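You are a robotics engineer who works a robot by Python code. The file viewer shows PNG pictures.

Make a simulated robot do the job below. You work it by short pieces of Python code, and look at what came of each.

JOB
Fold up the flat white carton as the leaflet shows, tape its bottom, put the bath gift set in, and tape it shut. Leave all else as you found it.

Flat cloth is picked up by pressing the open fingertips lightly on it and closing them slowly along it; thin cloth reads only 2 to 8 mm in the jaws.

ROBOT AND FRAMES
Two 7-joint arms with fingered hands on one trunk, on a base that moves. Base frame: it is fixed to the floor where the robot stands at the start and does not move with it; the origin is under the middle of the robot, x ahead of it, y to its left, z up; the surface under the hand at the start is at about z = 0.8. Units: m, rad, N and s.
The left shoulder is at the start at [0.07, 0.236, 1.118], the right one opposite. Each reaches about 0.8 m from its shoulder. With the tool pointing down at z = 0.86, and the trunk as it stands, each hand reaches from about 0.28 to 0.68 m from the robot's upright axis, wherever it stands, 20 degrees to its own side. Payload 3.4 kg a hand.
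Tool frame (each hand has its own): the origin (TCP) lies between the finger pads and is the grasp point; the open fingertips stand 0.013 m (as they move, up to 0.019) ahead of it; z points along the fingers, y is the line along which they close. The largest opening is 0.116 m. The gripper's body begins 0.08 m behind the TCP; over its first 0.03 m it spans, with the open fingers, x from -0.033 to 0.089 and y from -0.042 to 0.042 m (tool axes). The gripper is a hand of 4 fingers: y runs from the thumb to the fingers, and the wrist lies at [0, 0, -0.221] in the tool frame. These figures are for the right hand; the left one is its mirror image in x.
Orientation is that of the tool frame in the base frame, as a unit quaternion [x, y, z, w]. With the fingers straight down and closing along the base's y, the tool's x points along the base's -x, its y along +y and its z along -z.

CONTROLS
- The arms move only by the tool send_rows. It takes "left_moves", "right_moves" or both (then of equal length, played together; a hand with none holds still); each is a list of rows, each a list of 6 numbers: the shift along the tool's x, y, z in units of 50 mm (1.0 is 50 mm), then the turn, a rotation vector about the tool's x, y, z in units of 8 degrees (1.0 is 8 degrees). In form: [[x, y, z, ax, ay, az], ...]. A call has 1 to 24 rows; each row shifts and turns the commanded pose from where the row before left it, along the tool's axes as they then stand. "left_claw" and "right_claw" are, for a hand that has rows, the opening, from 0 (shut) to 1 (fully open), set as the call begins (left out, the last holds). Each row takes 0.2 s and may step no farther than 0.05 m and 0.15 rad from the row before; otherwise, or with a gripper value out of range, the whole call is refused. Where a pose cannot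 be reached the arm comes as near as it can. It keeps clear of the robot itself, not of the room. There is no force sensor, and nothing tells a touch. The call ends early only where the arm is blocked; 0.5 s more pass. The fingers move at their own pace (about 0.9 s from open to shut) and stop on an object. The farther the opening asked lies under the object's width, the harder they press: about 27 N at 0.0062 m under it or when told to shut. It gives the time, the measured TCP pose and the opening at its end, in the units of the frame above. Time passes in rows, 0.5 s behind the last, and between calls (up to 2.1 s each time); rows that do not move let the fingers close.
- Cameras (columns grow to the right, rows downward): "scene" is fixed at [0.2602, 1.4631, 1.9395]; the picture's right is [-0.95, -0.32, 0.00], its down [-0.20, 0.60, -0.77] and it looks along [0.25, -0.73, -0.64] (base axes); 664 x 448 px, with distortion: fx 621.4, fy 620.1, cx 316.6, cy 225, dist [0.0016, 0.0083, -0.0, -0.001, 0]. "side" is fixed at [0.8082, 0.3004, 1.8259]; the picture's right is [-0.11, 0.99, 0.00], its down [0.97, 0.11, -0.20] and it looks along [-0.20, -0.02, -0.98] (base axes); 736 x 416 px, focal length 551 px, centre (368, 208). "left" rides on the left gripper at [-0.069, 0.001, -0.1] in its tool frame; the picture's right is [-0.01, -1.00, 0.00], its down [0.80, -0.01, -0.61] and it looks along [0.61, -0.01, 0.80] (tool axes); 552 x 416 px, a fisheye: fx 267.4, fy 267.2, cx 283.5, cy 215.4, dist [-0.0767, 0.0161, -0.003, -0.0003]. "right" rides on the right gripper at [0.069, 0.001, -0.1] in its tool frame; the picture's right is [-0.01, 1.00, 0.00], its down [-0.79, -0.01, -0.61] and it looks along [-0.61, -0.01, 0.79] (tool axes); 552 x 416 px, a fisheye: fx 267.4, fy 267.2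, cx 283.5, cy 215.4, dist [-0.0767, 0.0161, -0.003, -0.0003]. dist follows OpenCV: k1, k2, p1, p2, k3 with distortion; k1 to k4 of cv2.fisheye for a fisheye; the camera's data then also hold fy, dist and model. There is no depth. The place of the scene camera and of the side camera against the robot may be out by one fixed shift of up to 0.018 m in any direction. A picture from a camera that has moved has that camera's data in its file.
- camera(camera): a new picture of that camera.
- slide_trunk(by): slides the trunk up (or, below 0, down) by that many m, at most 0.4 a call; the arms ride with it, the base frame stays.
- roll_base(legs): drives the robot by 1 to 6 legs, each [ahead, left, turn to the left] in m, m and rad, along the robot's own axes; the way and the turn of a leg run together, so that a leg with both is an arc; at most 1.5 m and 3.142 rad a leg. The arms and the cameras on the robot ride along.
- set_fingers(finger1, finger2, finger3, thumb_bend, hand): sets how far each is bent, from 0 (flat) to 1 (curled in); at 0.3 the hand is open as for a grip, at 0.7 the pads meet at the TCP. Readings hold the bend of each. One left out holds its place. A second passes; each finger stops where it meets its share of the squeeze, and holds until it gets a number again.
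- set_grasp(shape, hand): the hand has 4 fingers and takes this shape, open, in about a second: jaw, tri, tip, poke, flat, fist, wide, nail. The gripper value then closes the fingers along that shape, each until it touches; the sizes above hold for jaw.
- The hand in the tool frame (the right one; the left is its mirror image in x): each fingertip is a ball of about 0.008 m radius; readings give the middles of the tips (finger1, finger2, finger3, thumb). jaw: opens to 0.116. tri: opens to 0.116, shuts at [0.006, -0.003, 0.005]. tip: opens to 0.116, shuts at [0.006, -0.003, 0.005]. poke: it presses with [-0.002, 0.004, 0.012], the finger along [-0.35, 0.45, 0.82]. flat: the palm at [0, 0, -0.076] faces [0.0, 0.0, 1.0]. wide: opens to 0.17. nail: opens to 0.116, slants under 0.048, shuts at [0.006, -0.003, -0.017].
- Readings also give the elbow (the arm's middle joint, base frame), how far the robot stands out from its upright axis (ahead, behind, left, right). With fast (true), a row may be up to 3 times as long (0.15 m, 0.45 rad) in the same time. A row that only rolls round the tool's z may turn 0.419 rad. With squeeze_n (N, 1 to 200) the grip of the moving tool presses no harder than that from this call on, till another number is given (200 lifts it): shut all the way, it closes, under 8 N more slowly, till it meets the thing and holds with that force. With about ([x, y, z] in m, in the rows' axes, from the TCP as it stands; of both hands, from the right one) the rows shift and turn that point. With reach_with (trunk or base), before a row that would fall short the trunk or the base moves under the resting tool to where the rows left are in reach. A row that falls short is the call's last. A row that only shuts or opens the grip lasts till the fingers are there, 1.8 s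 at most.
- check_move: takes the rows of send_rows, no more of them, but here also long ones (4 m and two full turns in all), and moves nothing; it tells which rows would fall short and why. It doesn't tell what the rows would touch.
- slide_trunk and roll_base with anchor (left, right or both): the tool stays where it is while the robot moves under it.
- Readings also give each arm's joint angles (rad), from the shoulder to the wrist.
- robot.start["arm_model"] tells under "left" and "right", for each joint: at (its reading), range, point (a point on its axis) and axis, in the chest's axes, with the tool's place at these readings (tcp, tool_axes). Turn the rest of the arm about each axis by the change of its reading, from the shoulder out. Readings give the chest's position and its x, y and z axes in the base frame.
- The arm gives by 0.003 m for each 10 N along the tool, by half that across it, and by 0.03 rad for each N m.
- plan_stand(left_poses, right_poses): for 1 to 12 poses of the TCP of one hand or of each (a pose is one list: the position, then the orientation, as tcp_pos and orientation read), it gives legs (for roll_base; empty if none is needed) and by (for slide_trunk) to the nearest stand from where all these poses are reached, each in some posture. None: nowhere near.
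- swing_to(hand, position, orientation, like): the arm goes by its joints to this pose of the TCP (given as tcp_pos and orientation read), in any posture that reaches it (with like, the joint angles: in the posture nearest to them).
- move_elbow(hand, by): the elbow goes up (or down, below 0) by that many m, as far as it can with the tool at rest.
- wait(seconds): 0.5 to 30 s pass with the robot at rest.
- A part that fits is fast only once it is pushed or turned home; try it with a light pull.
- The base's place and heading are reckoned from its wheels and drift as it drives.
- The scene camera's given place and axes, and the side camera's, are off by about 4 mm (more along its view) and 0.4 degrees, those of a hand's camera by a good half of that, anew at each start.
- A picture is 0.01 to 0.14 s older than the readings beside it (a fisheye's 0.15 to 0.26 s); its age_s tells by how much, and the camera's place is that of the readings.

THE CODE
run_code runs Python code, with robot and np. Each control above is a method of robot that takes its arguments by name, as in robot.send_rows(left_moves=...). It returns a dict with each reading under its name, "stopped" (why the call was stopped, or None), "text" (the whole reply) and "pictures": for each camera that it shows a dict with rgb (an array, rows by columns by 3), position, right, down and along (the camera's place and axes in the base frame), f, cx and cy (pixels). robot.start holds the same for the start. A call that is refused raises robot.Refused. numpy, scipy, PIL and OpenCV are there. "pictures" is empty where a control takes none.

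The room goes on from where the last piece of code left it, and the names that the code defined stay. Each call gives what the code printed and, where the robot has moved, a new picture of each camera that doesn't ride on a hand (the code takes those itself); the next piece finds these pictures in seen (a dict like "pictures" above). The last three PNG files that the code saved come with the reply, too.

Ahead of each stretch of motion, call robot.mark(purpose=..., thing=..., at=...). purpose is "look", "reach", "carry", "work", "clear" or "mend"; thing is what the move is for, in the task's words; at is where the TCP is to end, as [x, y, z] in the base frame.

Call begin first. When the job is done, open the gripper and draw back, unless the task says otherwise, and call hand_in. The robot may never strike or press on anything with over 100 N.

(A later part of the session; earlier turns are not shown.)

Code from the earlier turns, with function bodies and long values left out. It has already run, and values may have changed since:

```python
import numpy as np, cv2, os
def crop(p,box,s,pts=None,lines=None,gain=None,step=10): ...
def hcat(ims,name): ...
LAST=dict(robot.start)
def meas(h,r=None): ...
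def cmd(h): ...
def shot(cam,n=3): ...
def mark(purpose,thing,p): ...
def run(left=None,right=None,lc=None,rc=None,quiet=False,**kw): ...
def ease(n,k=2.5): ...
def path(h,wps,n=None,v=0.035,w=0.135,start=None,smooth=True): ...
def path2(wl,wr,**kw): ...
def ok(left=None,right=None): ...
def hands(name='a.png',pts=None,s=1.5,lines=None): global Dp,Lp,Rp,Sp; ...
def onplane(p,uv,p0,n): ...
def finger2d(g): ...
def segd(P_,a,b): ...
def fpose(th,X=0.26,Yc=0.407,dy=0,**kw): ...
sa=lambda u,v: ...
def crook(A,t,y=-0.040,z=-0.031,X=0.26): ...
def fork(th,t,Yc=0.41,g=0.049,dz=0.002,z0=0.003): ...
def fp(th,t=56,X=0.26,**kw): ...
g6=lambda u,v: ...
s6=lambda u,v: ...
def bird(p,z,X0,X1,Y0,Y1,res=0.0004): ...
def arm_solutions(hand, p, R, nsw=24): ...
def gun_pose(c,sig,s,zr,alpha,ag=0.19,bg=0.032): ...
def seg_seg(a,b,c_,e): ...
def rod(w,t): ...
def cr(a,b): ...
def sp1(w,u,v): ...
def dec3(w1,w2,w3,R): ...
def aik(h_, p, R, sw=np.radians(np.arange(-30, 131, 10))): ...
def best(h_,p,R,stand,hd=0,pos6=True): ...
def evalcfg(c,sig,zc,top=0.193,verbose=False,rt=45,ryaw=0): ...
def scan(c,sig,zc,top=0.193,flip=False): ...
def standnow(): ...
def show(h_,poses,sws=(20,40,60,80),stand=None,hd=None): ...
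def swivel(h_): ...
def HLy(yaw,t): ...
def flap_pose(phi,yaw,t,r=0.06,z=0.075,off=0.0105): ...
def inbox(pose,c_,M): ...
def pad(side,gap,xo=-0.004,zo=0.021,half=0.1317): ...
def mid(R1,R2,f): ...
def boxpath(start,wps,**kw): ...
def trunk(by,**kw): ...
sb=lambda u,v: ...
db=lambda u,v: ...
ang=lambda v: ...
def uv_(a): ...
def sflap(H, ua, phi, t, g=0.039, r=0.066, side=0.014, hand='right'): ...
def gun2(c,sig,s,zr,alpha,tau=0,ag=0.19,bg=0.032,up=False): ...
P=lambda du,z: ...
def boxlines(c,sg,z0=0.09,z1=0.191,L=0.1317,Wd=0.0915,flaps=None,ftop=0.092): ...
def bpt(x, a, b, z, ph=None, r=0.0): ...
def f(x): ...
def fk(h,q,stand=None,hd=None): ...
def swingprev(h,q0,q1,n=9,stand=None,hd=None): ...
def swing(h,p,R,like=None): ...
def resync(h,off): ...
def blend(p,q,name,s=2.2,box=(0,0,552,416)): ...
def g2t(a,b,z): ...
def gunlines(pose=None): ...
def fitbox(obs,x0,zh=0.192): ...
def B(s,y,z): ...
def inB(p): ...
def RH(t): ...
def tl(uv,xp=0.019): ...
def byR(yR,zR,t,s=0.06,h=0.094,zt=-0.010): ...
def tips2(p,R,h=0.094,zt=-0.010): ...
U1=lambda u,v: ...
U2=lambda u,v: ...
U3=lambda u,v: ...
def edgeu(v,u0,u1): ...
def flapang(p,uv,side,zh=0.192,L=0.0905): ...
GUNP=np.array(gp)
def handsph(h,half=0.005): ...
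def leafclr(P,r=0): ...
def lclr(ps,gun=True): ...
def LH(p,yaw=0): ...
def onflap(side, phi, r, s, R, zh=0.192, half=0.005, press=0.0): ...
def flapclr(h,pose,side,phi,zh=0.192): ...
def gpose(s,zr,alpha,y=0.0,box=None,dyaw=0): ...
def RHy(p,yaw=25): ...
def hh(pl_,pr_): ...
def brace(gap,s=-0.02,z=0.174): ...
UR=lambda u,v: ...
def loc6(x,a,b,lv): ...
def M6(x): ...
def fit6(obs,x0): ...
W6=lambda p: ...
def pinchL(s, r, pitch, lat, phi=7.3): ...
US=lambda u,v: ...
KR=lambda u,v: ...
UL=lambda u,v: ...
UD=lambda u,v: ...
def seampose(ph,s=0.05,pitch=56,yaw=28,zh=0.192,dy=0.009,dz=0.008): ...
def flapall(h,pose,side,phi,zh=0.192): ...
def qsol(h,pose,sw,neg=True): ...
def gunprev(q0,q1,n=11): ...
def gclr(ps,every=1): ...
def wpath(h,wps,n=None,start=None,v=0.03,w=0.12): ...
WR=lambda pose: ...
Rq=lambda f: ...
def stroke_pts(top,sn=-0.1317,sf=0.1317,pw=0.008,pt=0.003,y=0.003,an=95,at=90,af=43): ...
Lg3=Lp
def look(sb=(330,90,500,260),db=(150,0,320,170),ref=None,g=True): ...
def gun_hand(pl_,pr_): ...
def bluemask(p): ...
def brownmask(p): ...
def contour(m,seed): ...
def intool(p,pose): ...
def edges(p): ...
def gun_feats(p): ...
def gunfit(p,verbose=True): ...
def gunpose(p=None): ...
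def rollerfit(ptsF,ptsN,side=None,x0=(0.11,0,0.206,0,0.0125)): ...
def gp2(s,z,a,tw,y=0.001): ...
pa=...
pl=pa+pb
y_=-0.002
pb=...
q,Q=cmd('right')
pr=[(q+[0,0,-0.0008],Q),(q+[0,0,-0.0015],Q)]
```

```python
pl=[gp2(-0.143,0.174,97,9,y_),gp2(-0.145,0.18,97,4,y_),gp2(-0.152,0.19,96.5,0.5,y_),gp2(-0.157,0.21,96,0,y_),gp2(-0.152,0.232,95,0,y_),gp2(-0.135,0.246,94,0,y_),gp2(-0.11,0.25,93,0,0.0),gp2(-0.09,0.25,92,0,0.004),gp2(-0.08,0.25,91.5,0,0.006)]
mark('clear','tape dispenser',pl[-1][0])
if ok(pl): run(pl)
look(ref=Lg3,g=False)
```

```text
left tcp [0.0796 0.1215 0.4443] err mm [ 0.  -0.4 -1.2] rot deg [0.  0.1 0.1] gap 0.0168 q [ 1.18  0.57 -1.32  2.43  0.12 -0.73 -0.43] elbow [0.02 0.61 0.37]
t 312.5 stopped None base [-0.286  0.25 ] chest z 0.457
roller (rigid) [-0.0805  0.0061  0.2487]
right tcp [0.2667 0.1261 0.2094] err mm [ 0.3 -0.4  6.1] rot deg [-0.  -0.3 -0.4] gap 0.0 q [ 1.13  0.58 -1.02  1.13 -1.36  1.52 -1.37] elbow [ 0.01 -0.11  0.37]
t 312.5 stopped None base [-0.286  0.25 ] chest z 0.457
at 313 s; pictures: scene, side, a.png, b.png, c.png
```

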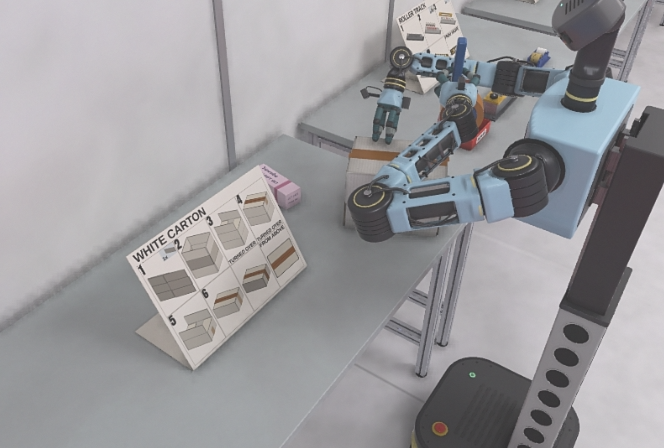

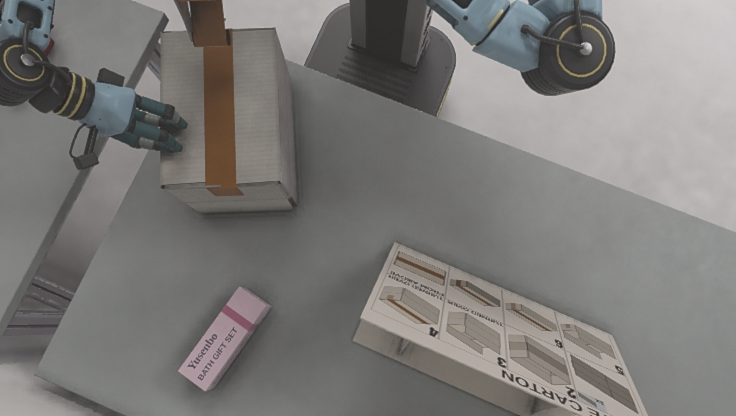

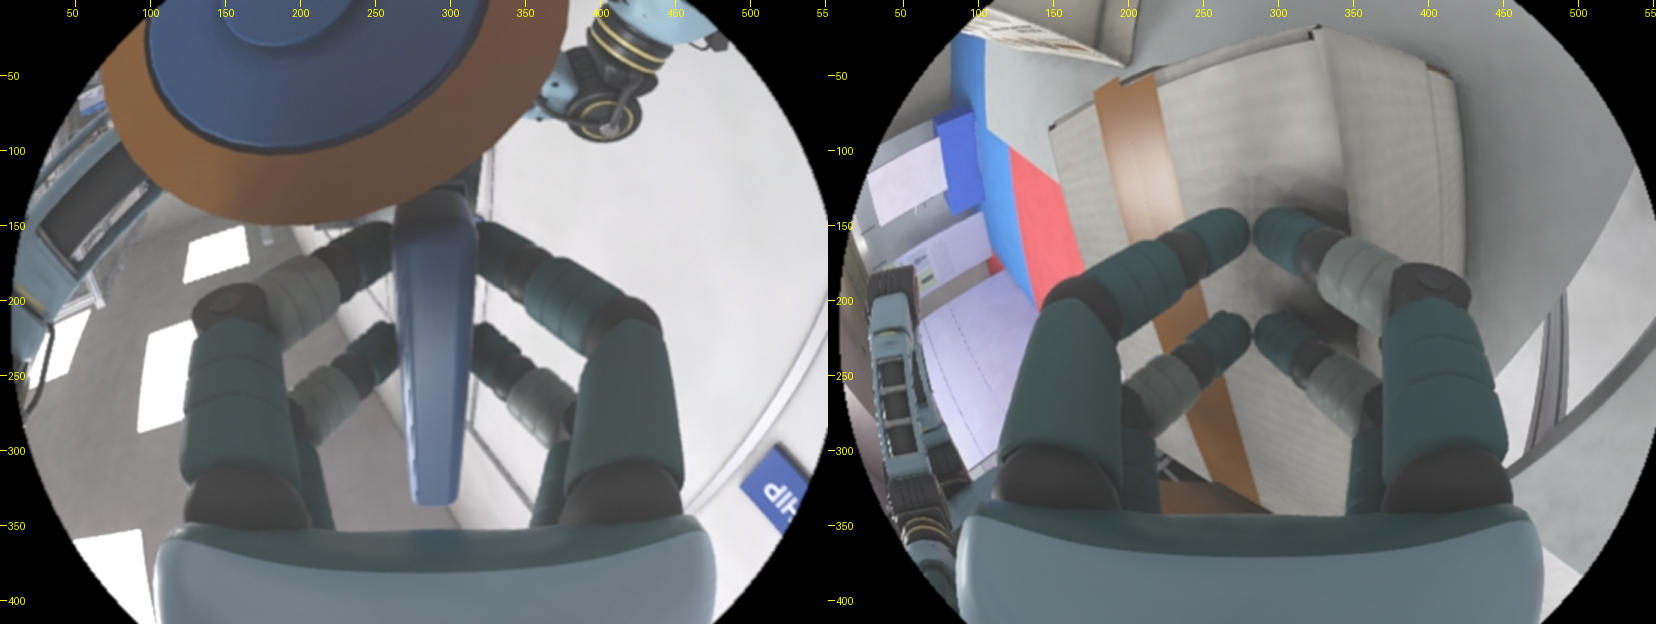

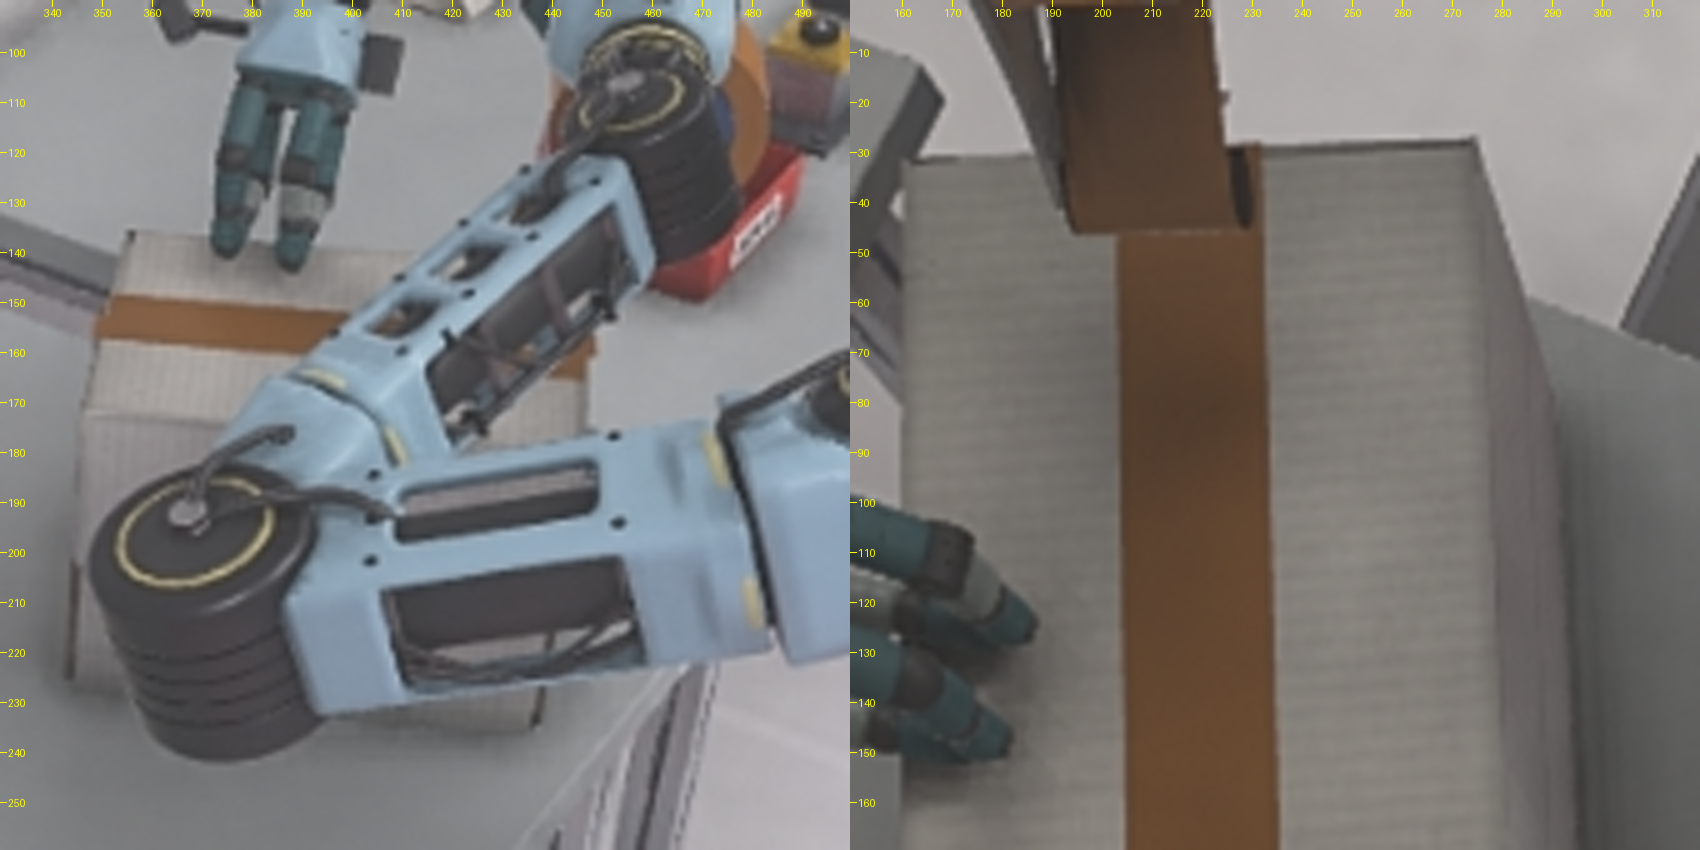

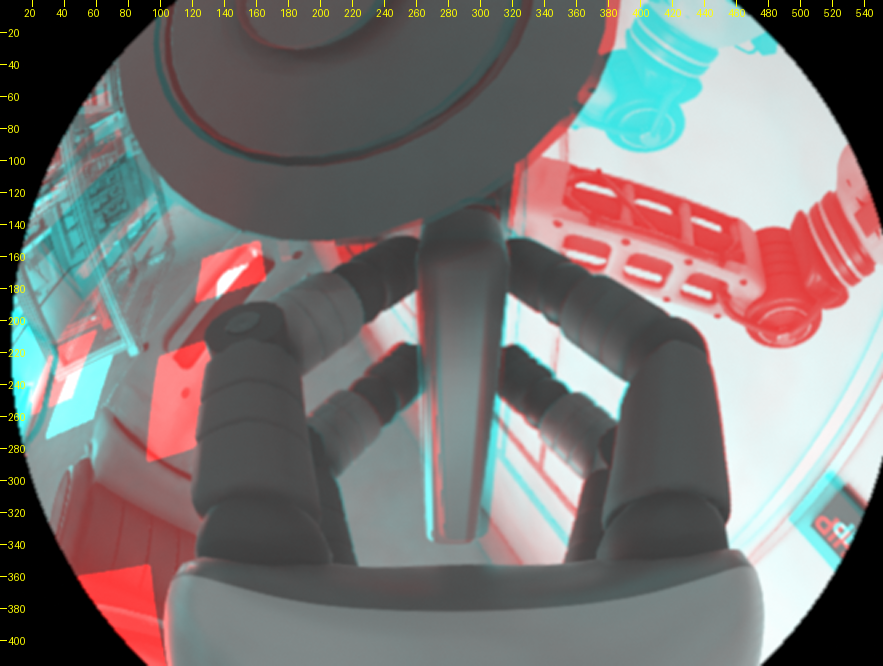

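```python
Rz_=shot('right',n=6)
hcat([crop(Rz_,(180,270,330,370),6,gain=True),crop(Rz_,(180,270,330,370),6,gain=True,lines=gunlines()+[(B(-0.131,y,0.1935),B(0.0,y,0.1935)) for y in (-0.026,0.022)]+[(B(-0.131,-0.09,0.1935),B(-0.131,0.09,0.1935))])],'c.png')
```

```text
at 313 s; pictures: c.png
```

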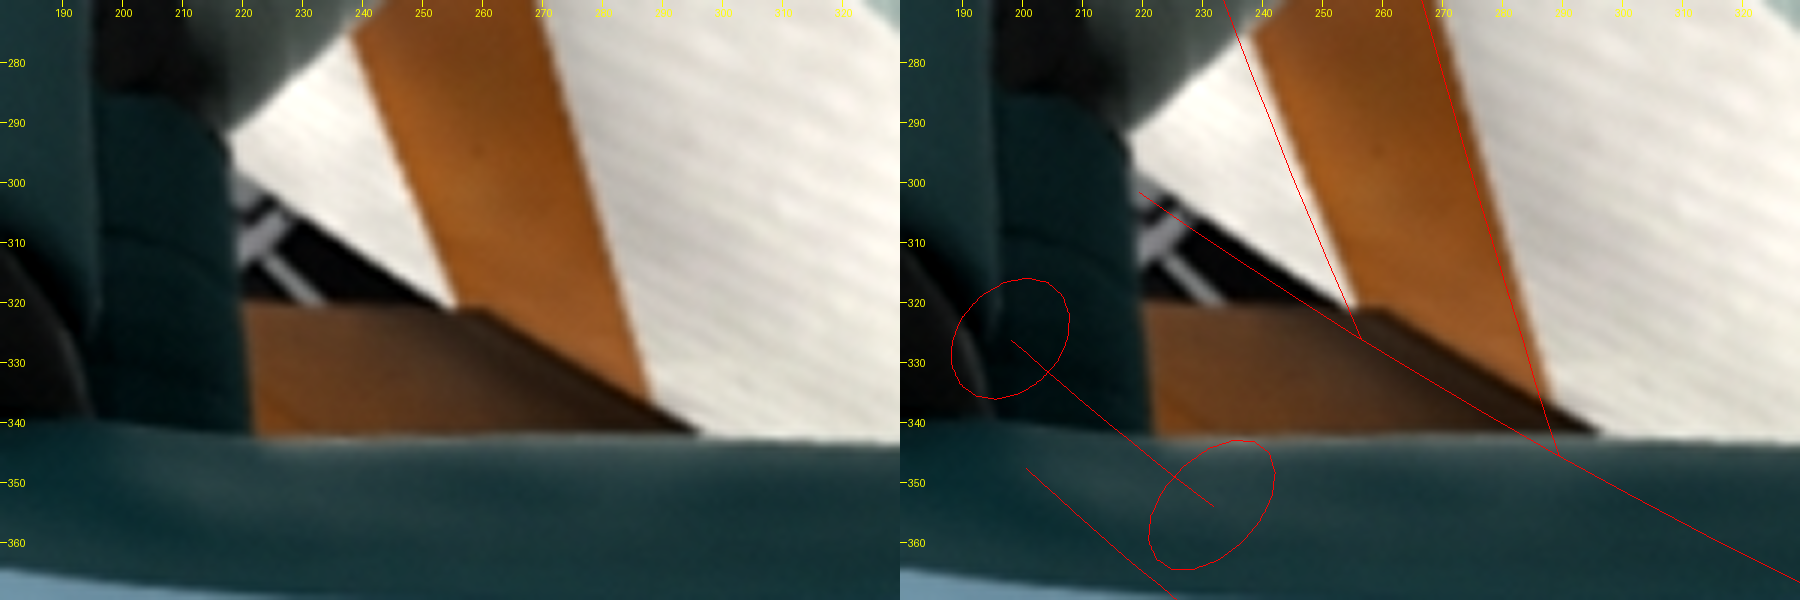

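```python
y_=-0.001
pl=[gpose(s_,z_,a_,y_) for s_,z_,a_ in [(-0.084,0.243,91.5),(-0.095,0.227,91),(-0.105,0.211,90),(-0.107,0.2025,90),(-0.10,0.2015,90),(-0.088,0.2015,91),(-0.077,0.2018,96),(-0.071,0.202,103),(-0.068,0.2025,111),(-0.068,0.2025,119),(-0.068,0.2025,127),(-0.068,0.2025,135),(-0.068,0.2025,142),(-0.068,0.2025,147),(-0.068,0.2025,149)]]
gclr(pl[-4:]); print(min(gun_hand(x,meas('right')) for x in pl))
def gun_arm(pose):
    pts=fk('right',LAST['right_joint angles'])[2]; g=pose[0]+GUNP@pose[1].T
    seg=np.r_[np.linspace(pts[1],pts[3],15),np.linspace(pts[3],pts[5],15)]
    return round(np.linalg.norm(g[:,None]-seg[None],axis=2).min(),3)
print(gun_arm(pl[-1]))
mark('work','tape on the bottom of the carton',pl[-1][0])
if ok(pl) and gun_arm(pl[-1])>0.075: run(pl)
look(ref=Lg3,g=False)
```

```text
[-0.017  0.065  0.317] rol [0.13  0.136 0.202] zmin 0.181 xmin -0.090 box 0.000 leaf 0.392 wr [-0.12  0.26  0.32] D 0.281
[-0.029  0.06   0.297] rol [0.13  0.136 0.202] zmin 0.167 xmin -0.107 box 0.000 leaf 0.392 wr [-0.13  0.26  0.3 ] D 0.293
[-0.035  0.056  0.281] rol [0.13  0.136 0.202] zmin 0.157 xmin -0.118 box 0.000 leaf 0.392 wr [-0.13  0.25  0.28] D 0.303
[-0.038  0.055  0.275] rol [0.13  0.136 0.203] zmin 0.152 xmin -0.121 box 0.000 leaf 0.392 wr [-0.14  0.25  0.27] D 0.307
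0.0867
0.097
left hand would fall short: row 13, 14, 15 (row 13: the arm would meet the robot's body; short by 0.024 m and 0.122 rad; the last pose is in reach with the trunk moved by 0.05 m; with reach_with the robot looks for a place from which the rows are in reach)
left fingertips at the last pose, as now bent (base frame): [[0.259, -0.011, 1.052], [0.227, -0.017, 1.072], [0.243, -0.014, 1.099], [0.275, -0.009, 1.078]]
roller (rigid) [-0.0805  0.0061  0.2487]
right tcp [0.2667 0.1261 0.2094] err mm [ 0.3 -0.4  6.1] rot deg [-0.  -0.3 -0.4] gap 0.0 q [ 1.13  0.58 -1.02  1.13 -1.36  1.52 -1.37] elbow [ 0.01 -0.11  0.37]
t 312.5 stopped None base [-0.286  0.25 ] chest z 0.457
at 313 s; pictures: scene, side, a.png, b.png, c.png
```

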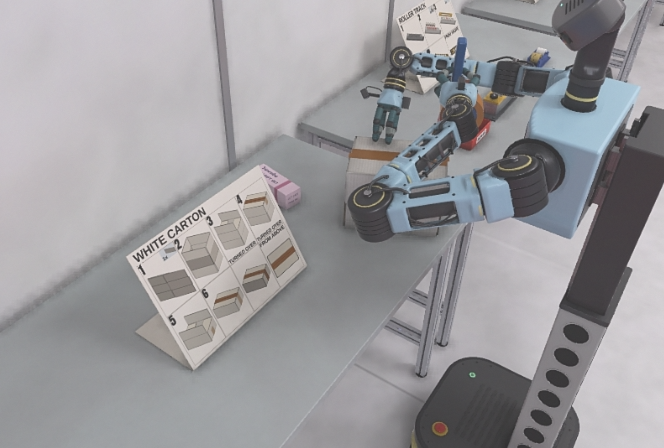

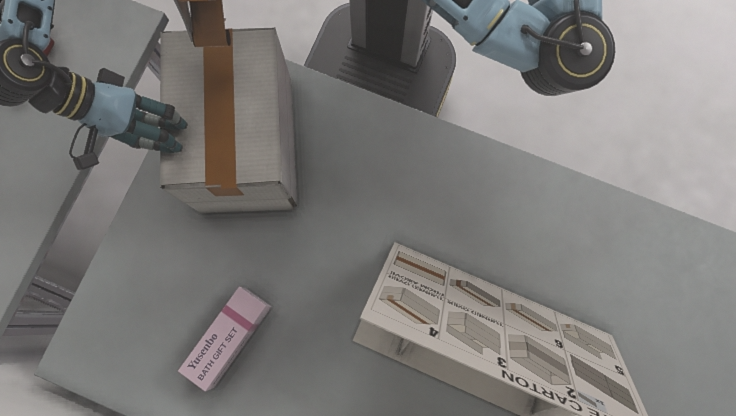

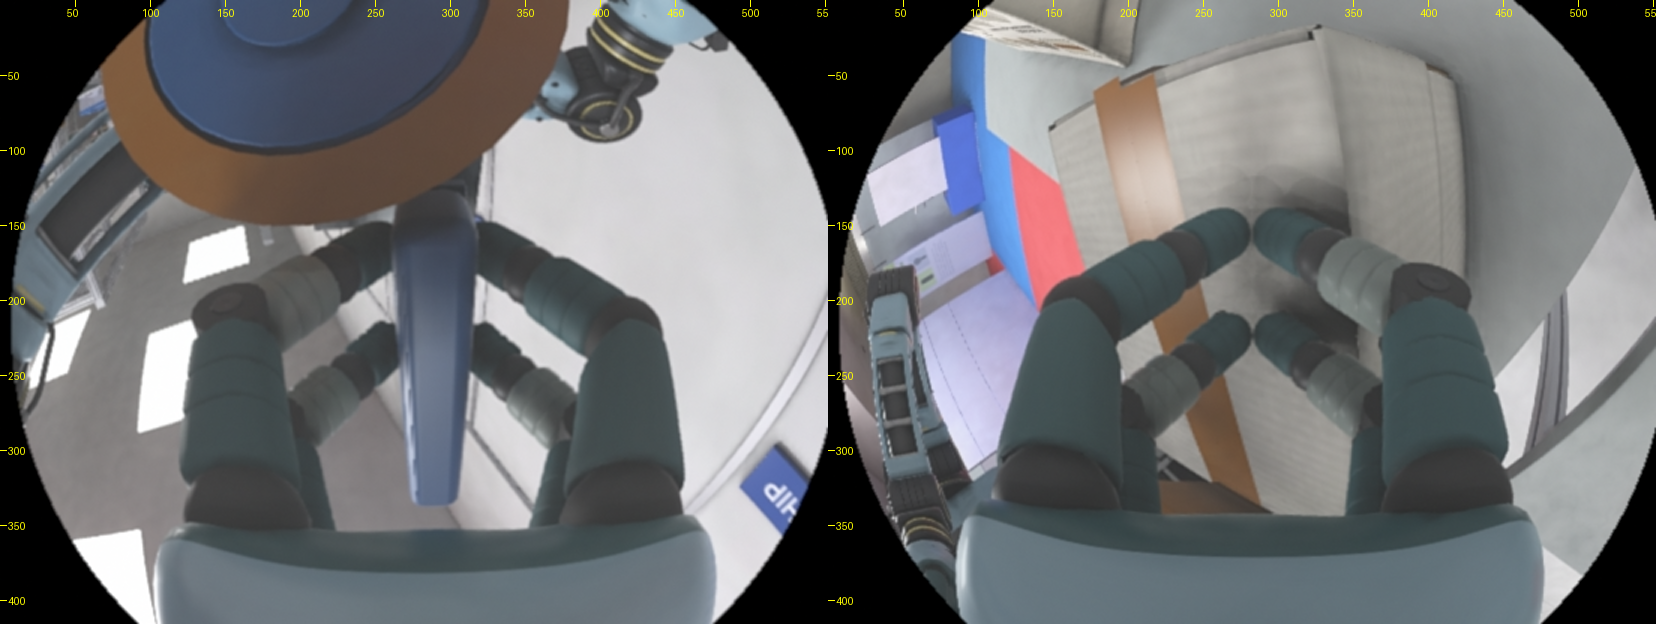

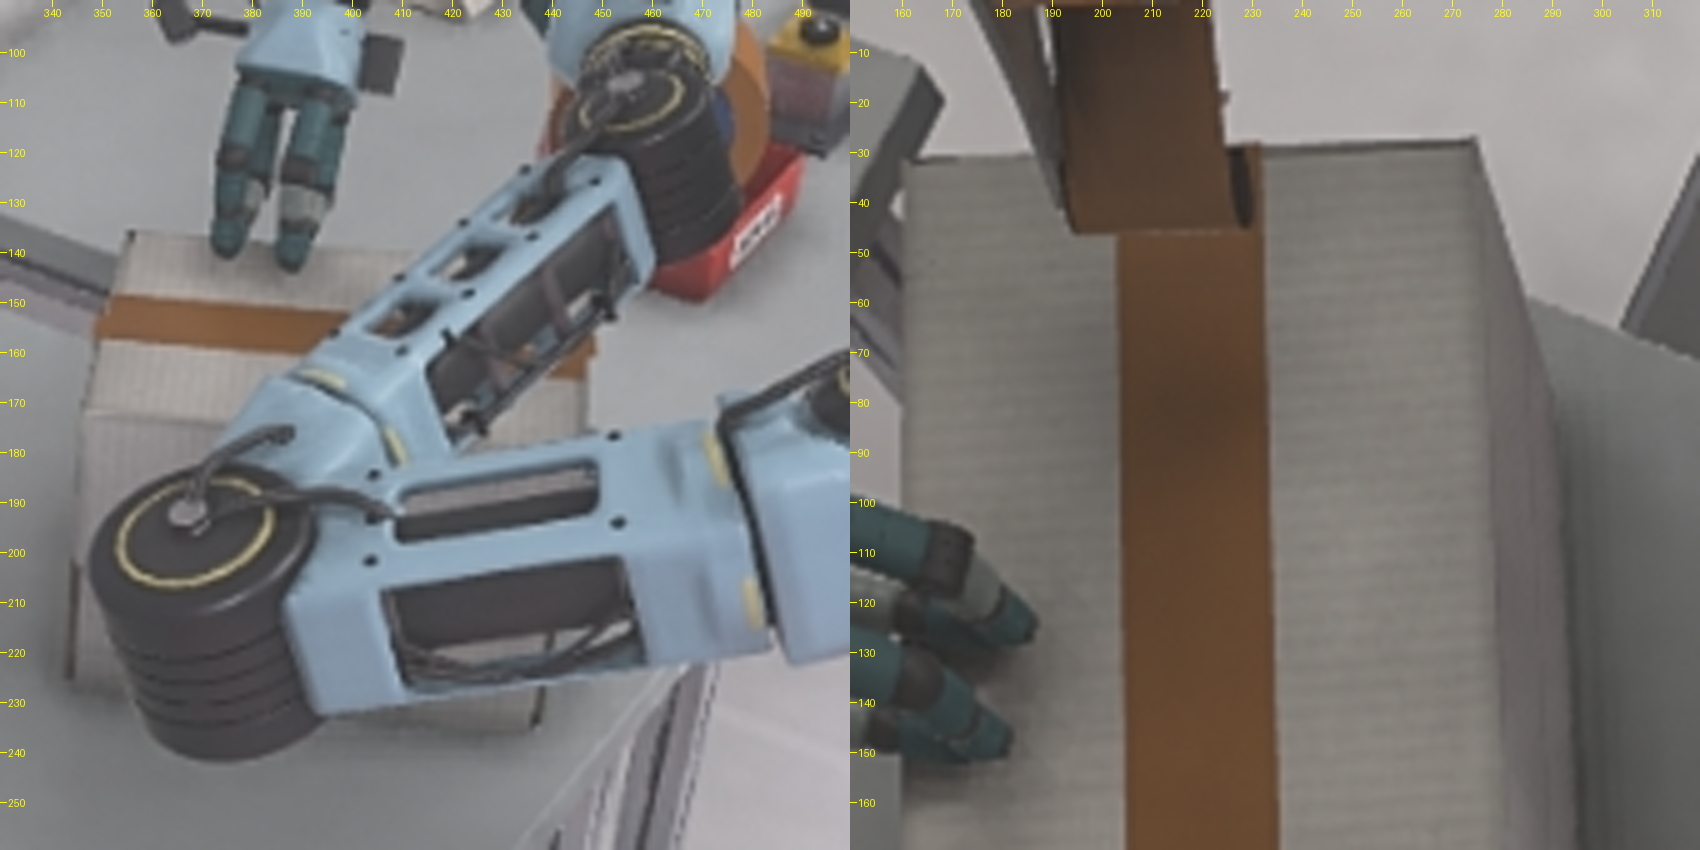

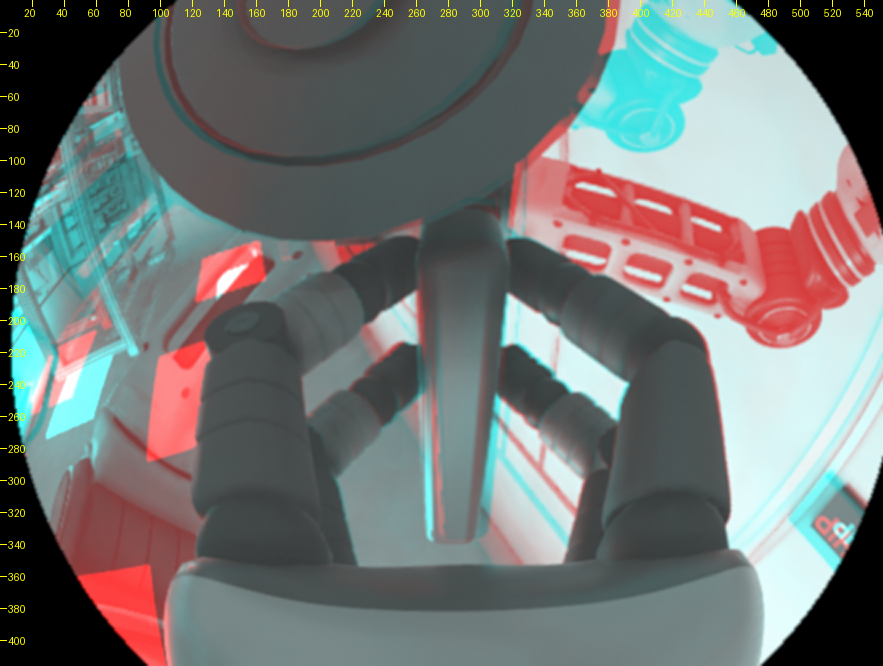

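```python
pl=[gpose(s_,z_,a_,y_,dyaw=w_) for s_,z_,a_,w_ in [(-0.084,0.243,91.5,0),(-0.095,0.227,91,0),(-0.105,0.211,90,0),(-0.107,0.2025,90,0),(-0.10,0.2015,90,0),(-0.088,0.2015,91,0),(-0.077,0.2018,96,-0.5),(-0.07,0.202,103,-1.5),(-0.066,0.2025,111,-3),(-0.065,0.2025,119,-4.5),(-0.065,0.2025,127,-6),(-0.065,0.2025,135,-7.5),(-0.065,0.2025,142,-8.5),(-0.065,0.2025,147,-9),(-0.065,0.2025,149,-9)]]
gclr(pl[-4:]); print(gun_arm(pl[-1]))
if ok(pl) and gun_arm(pl[-1])>0.075:
    run(pl); look(ref=Lg3,g=False)
```

```text
[-0.022  0.087  0.317] rol [0.132 0.137 0.202] zmin 0.181 xmin -0.098 box 0.000 leaf 0.387 wr [-0.1   0.3   0.32] D 0.265
[-0.036  0.085  0.297] rol [0.132 0.137 0.202] zmin 0.167 xmin -0.117 box 0.000 leaf 0.387 wr [-0.1  0.3  0.3] D 0.273
[-0.043  0.084  0.281] rol [0.132 0.137 0.202] zmin 0.157 xmin -0.129 box 0.000 leaf 0.387 wr [-0.11  0.29  0.28] D 0.280
[-0.046  0.084  0.275] rol [0.132 0.137 0.202] zmin 0.152 xmin -0.133 box 0.000 leaf 0.387 wr [-0.11  0.29  0.27] D 0.284
0.121
left tcp [-0.0567  0.0807  0.2812] err mm [-11.   -2.9   6.5] rot deg [ 0.1 -0.7 -0.6] gap 0.0179 q [ 0.99  0.41 -1.94  2.34 -0.82 -0.76 -1.01] elbow [-0.    0.57  0.3 ]
t 316.2 stopped None base [-0.286  0.25 ] chest z 0.456
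roller (rigid) [-0.0756 -0.0007  0.2114]
right tcp [0.2638 0.1263 0.2101] err mm [-2.6 -0.2  6.8] rot deg [ 0.3 -0.5 -0.3] gap 0.0 q [ 1.13  0.57 -1.02  1.12 -1.36  1.52 -1.38] elbow [ 0.01 -0.11  0.36]
t 316.2 stopped None base [-0.286  0.25 ] chest z 0.456
at 316 s; pictures: scene, side, a.png, b.png, c.png
```

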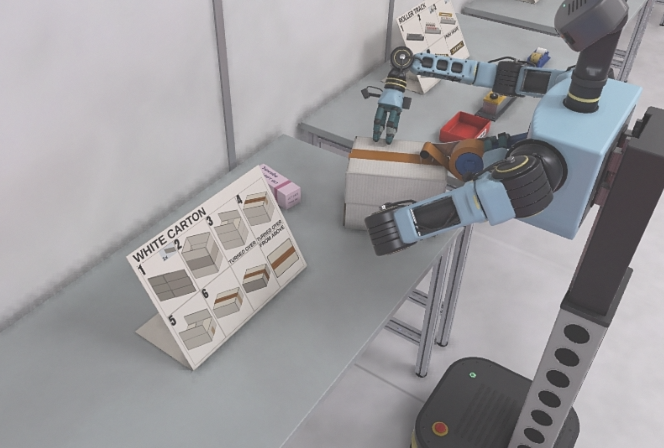

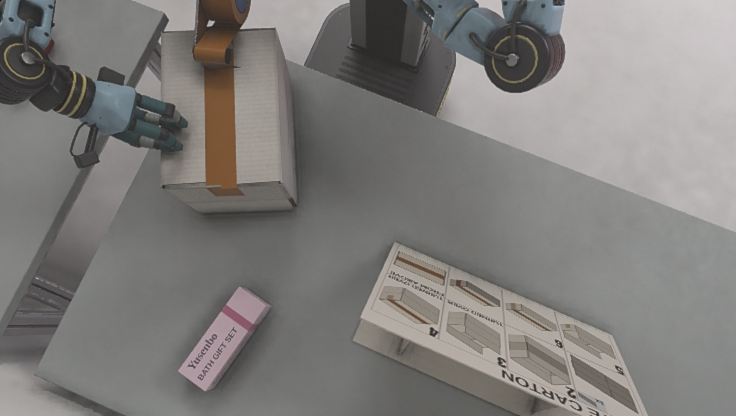

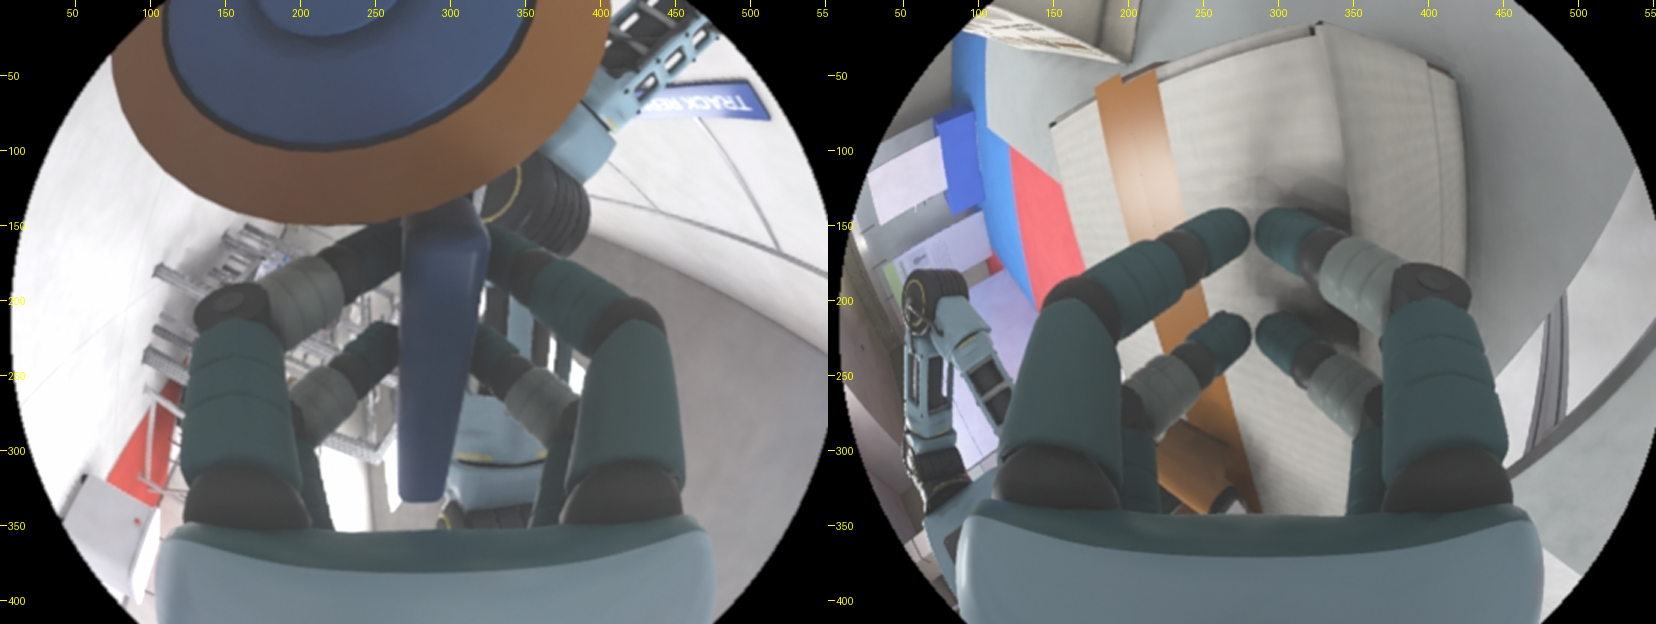

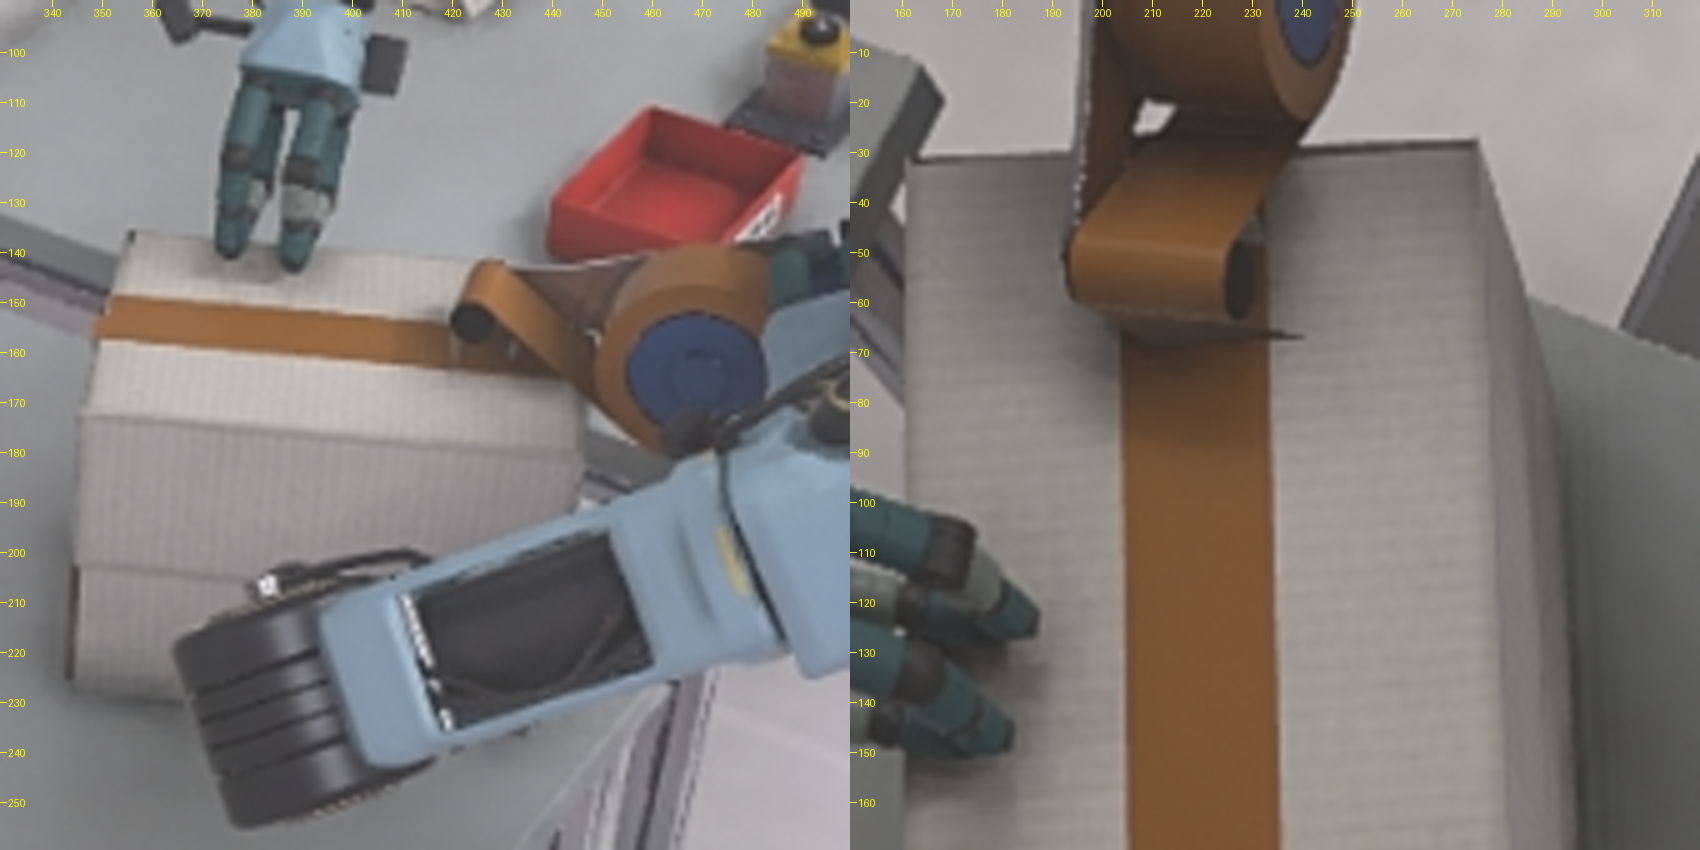

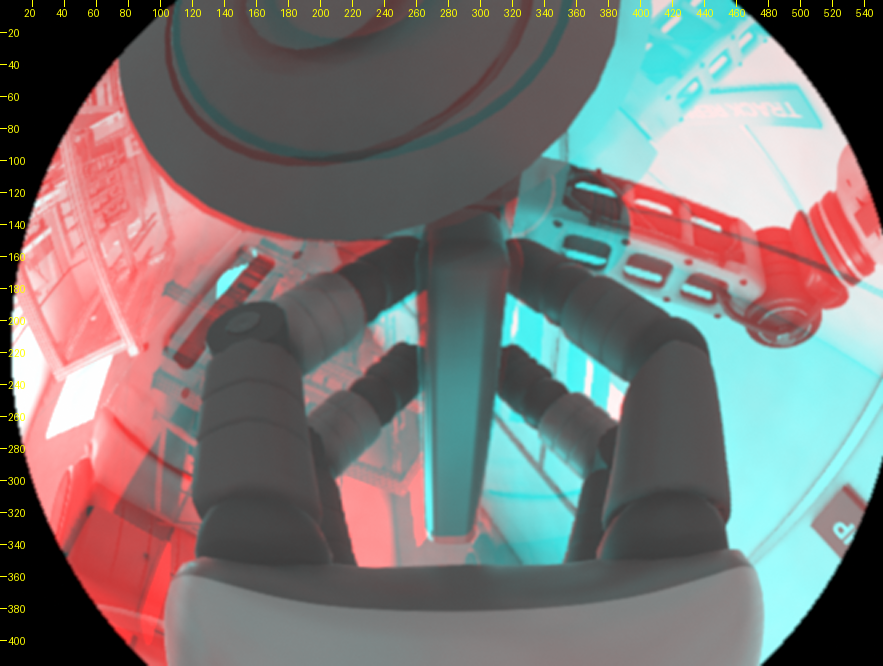

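```python
pl=path('left',[gpose(-0.06,0.235,148,y_,dyaw=-9),gpose(-0.02,0.258,148,0.0,dyaw=-6),gpose(0.04,0.26,149,0.002,dyaw=-3),gpose(0.075,0.26,150,0.003,dyaw=-2)],v=0.025)
gclr(pl); print(gun_arm(pl[-1]),min(gun_hand(x,meas('right')) for x in pl))
if ok(pl):
    run(pl); look(ref=Lg3,g=False)
```

```text
[-0.046  0.084  0.28 ] rol [0.132 0.137 0.208] zmin 0.158 xmin -0.133 box 0.000 leaf 0.389 wr [-0.11  0.29  0.28] D 0.282
[-0.044  0.084  0.295] rol [0.133 0.138 0.221] zmin 0.172 xmin -0.131 box 0.005 leaf 0.391 wr [-0.11  0.3   0.3 ] D 0.273
[-0.038  0.087  0.314] rol [0.138 0.141 0.238] zmin 0.191 xmin -0.125 box 0.013 leaf 0.391 wr [-0.11  0.3   0.31] D 0.263
[-0.019  0.091  0.329] rol [0.155 0.15  0.253] zmin 0.205 xmin -0.105 box 0.017 leaf 0.379 wr [-0.09  0.3   0.33] D 0.259
[0.003 0.097 0.333] rol [0.176 0.161 0.258] zmin 0.210 xmin -0.083 box 0.017 leaf 0.363 wr [-0.08  0.3   0.33] D 0.263
[0.024 0.104 0.333] rol [0.197 0.172 0.259] zmin 0.210 xmin -0.061 box 0.016 leaf 0.344 wr [-0.06  0.31  0.33] D 0.269
[0.046 0.112 0.332] rol [0.218 0.183 0.26 ] zmin 0.210 xmin -0.039 box 0.016 leaf 0.325 wr [-0.04  0.32  0.33] D 0.277
[0.068 0.121 0.331] rol [0.239 0.195 0.26 ] zmin 0.209 xmin -0.017 box 0.015 leaf 0.307 wr [-0.02  0.32  0.33] D 0.285
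[0.08  0.126 0.33 ] rol [0.251 0.202 0.26 ] zmin 0.208 xmin -0.005 box 0.014 leaf 0.296 wr [-0.01  0.33  0.33] D 0.291
[0.084 0.128 0.329] rol [0.255 0.204 0.26 ] zmin 0.208 xmin -0.001 box 0.014 leaf 0.292 wr [-0.01  0.33  0.33] D 0.293
0.169 0.0163
left tcp [0.0827 0.1276 0.3275] err mm [-1.6 -0.7 -1.4] rot deg [0.1 0.6 0.4] gap 0.0174 q [ 1.21  0.65 -1.74  2.31 -0.59 -0.57 -0.9 ] elbow [0.   0.63 0.37]
t 318.8 stopped None base [-0.286  0.25 ] chest z 0.456
roller (rigid) [0.0727 0.0048 0.257 ]
right tcp [0.2644 0.126  0.2097] err mm [-1.9 -0.6  6.4] rot deg [ 0.1 -0.1 -0.1] gap 0.0 q [ 1.13  0.58 -1.02  1.13 -1.36  1.53 -1.37] elbow [ 0.01 -0.11  0.37]
t 318.8 stopped None base [-0.286  0.25 ] chest z 0.456
at 319 s; pictures: scene, side, a.png, b.png, c.png
```

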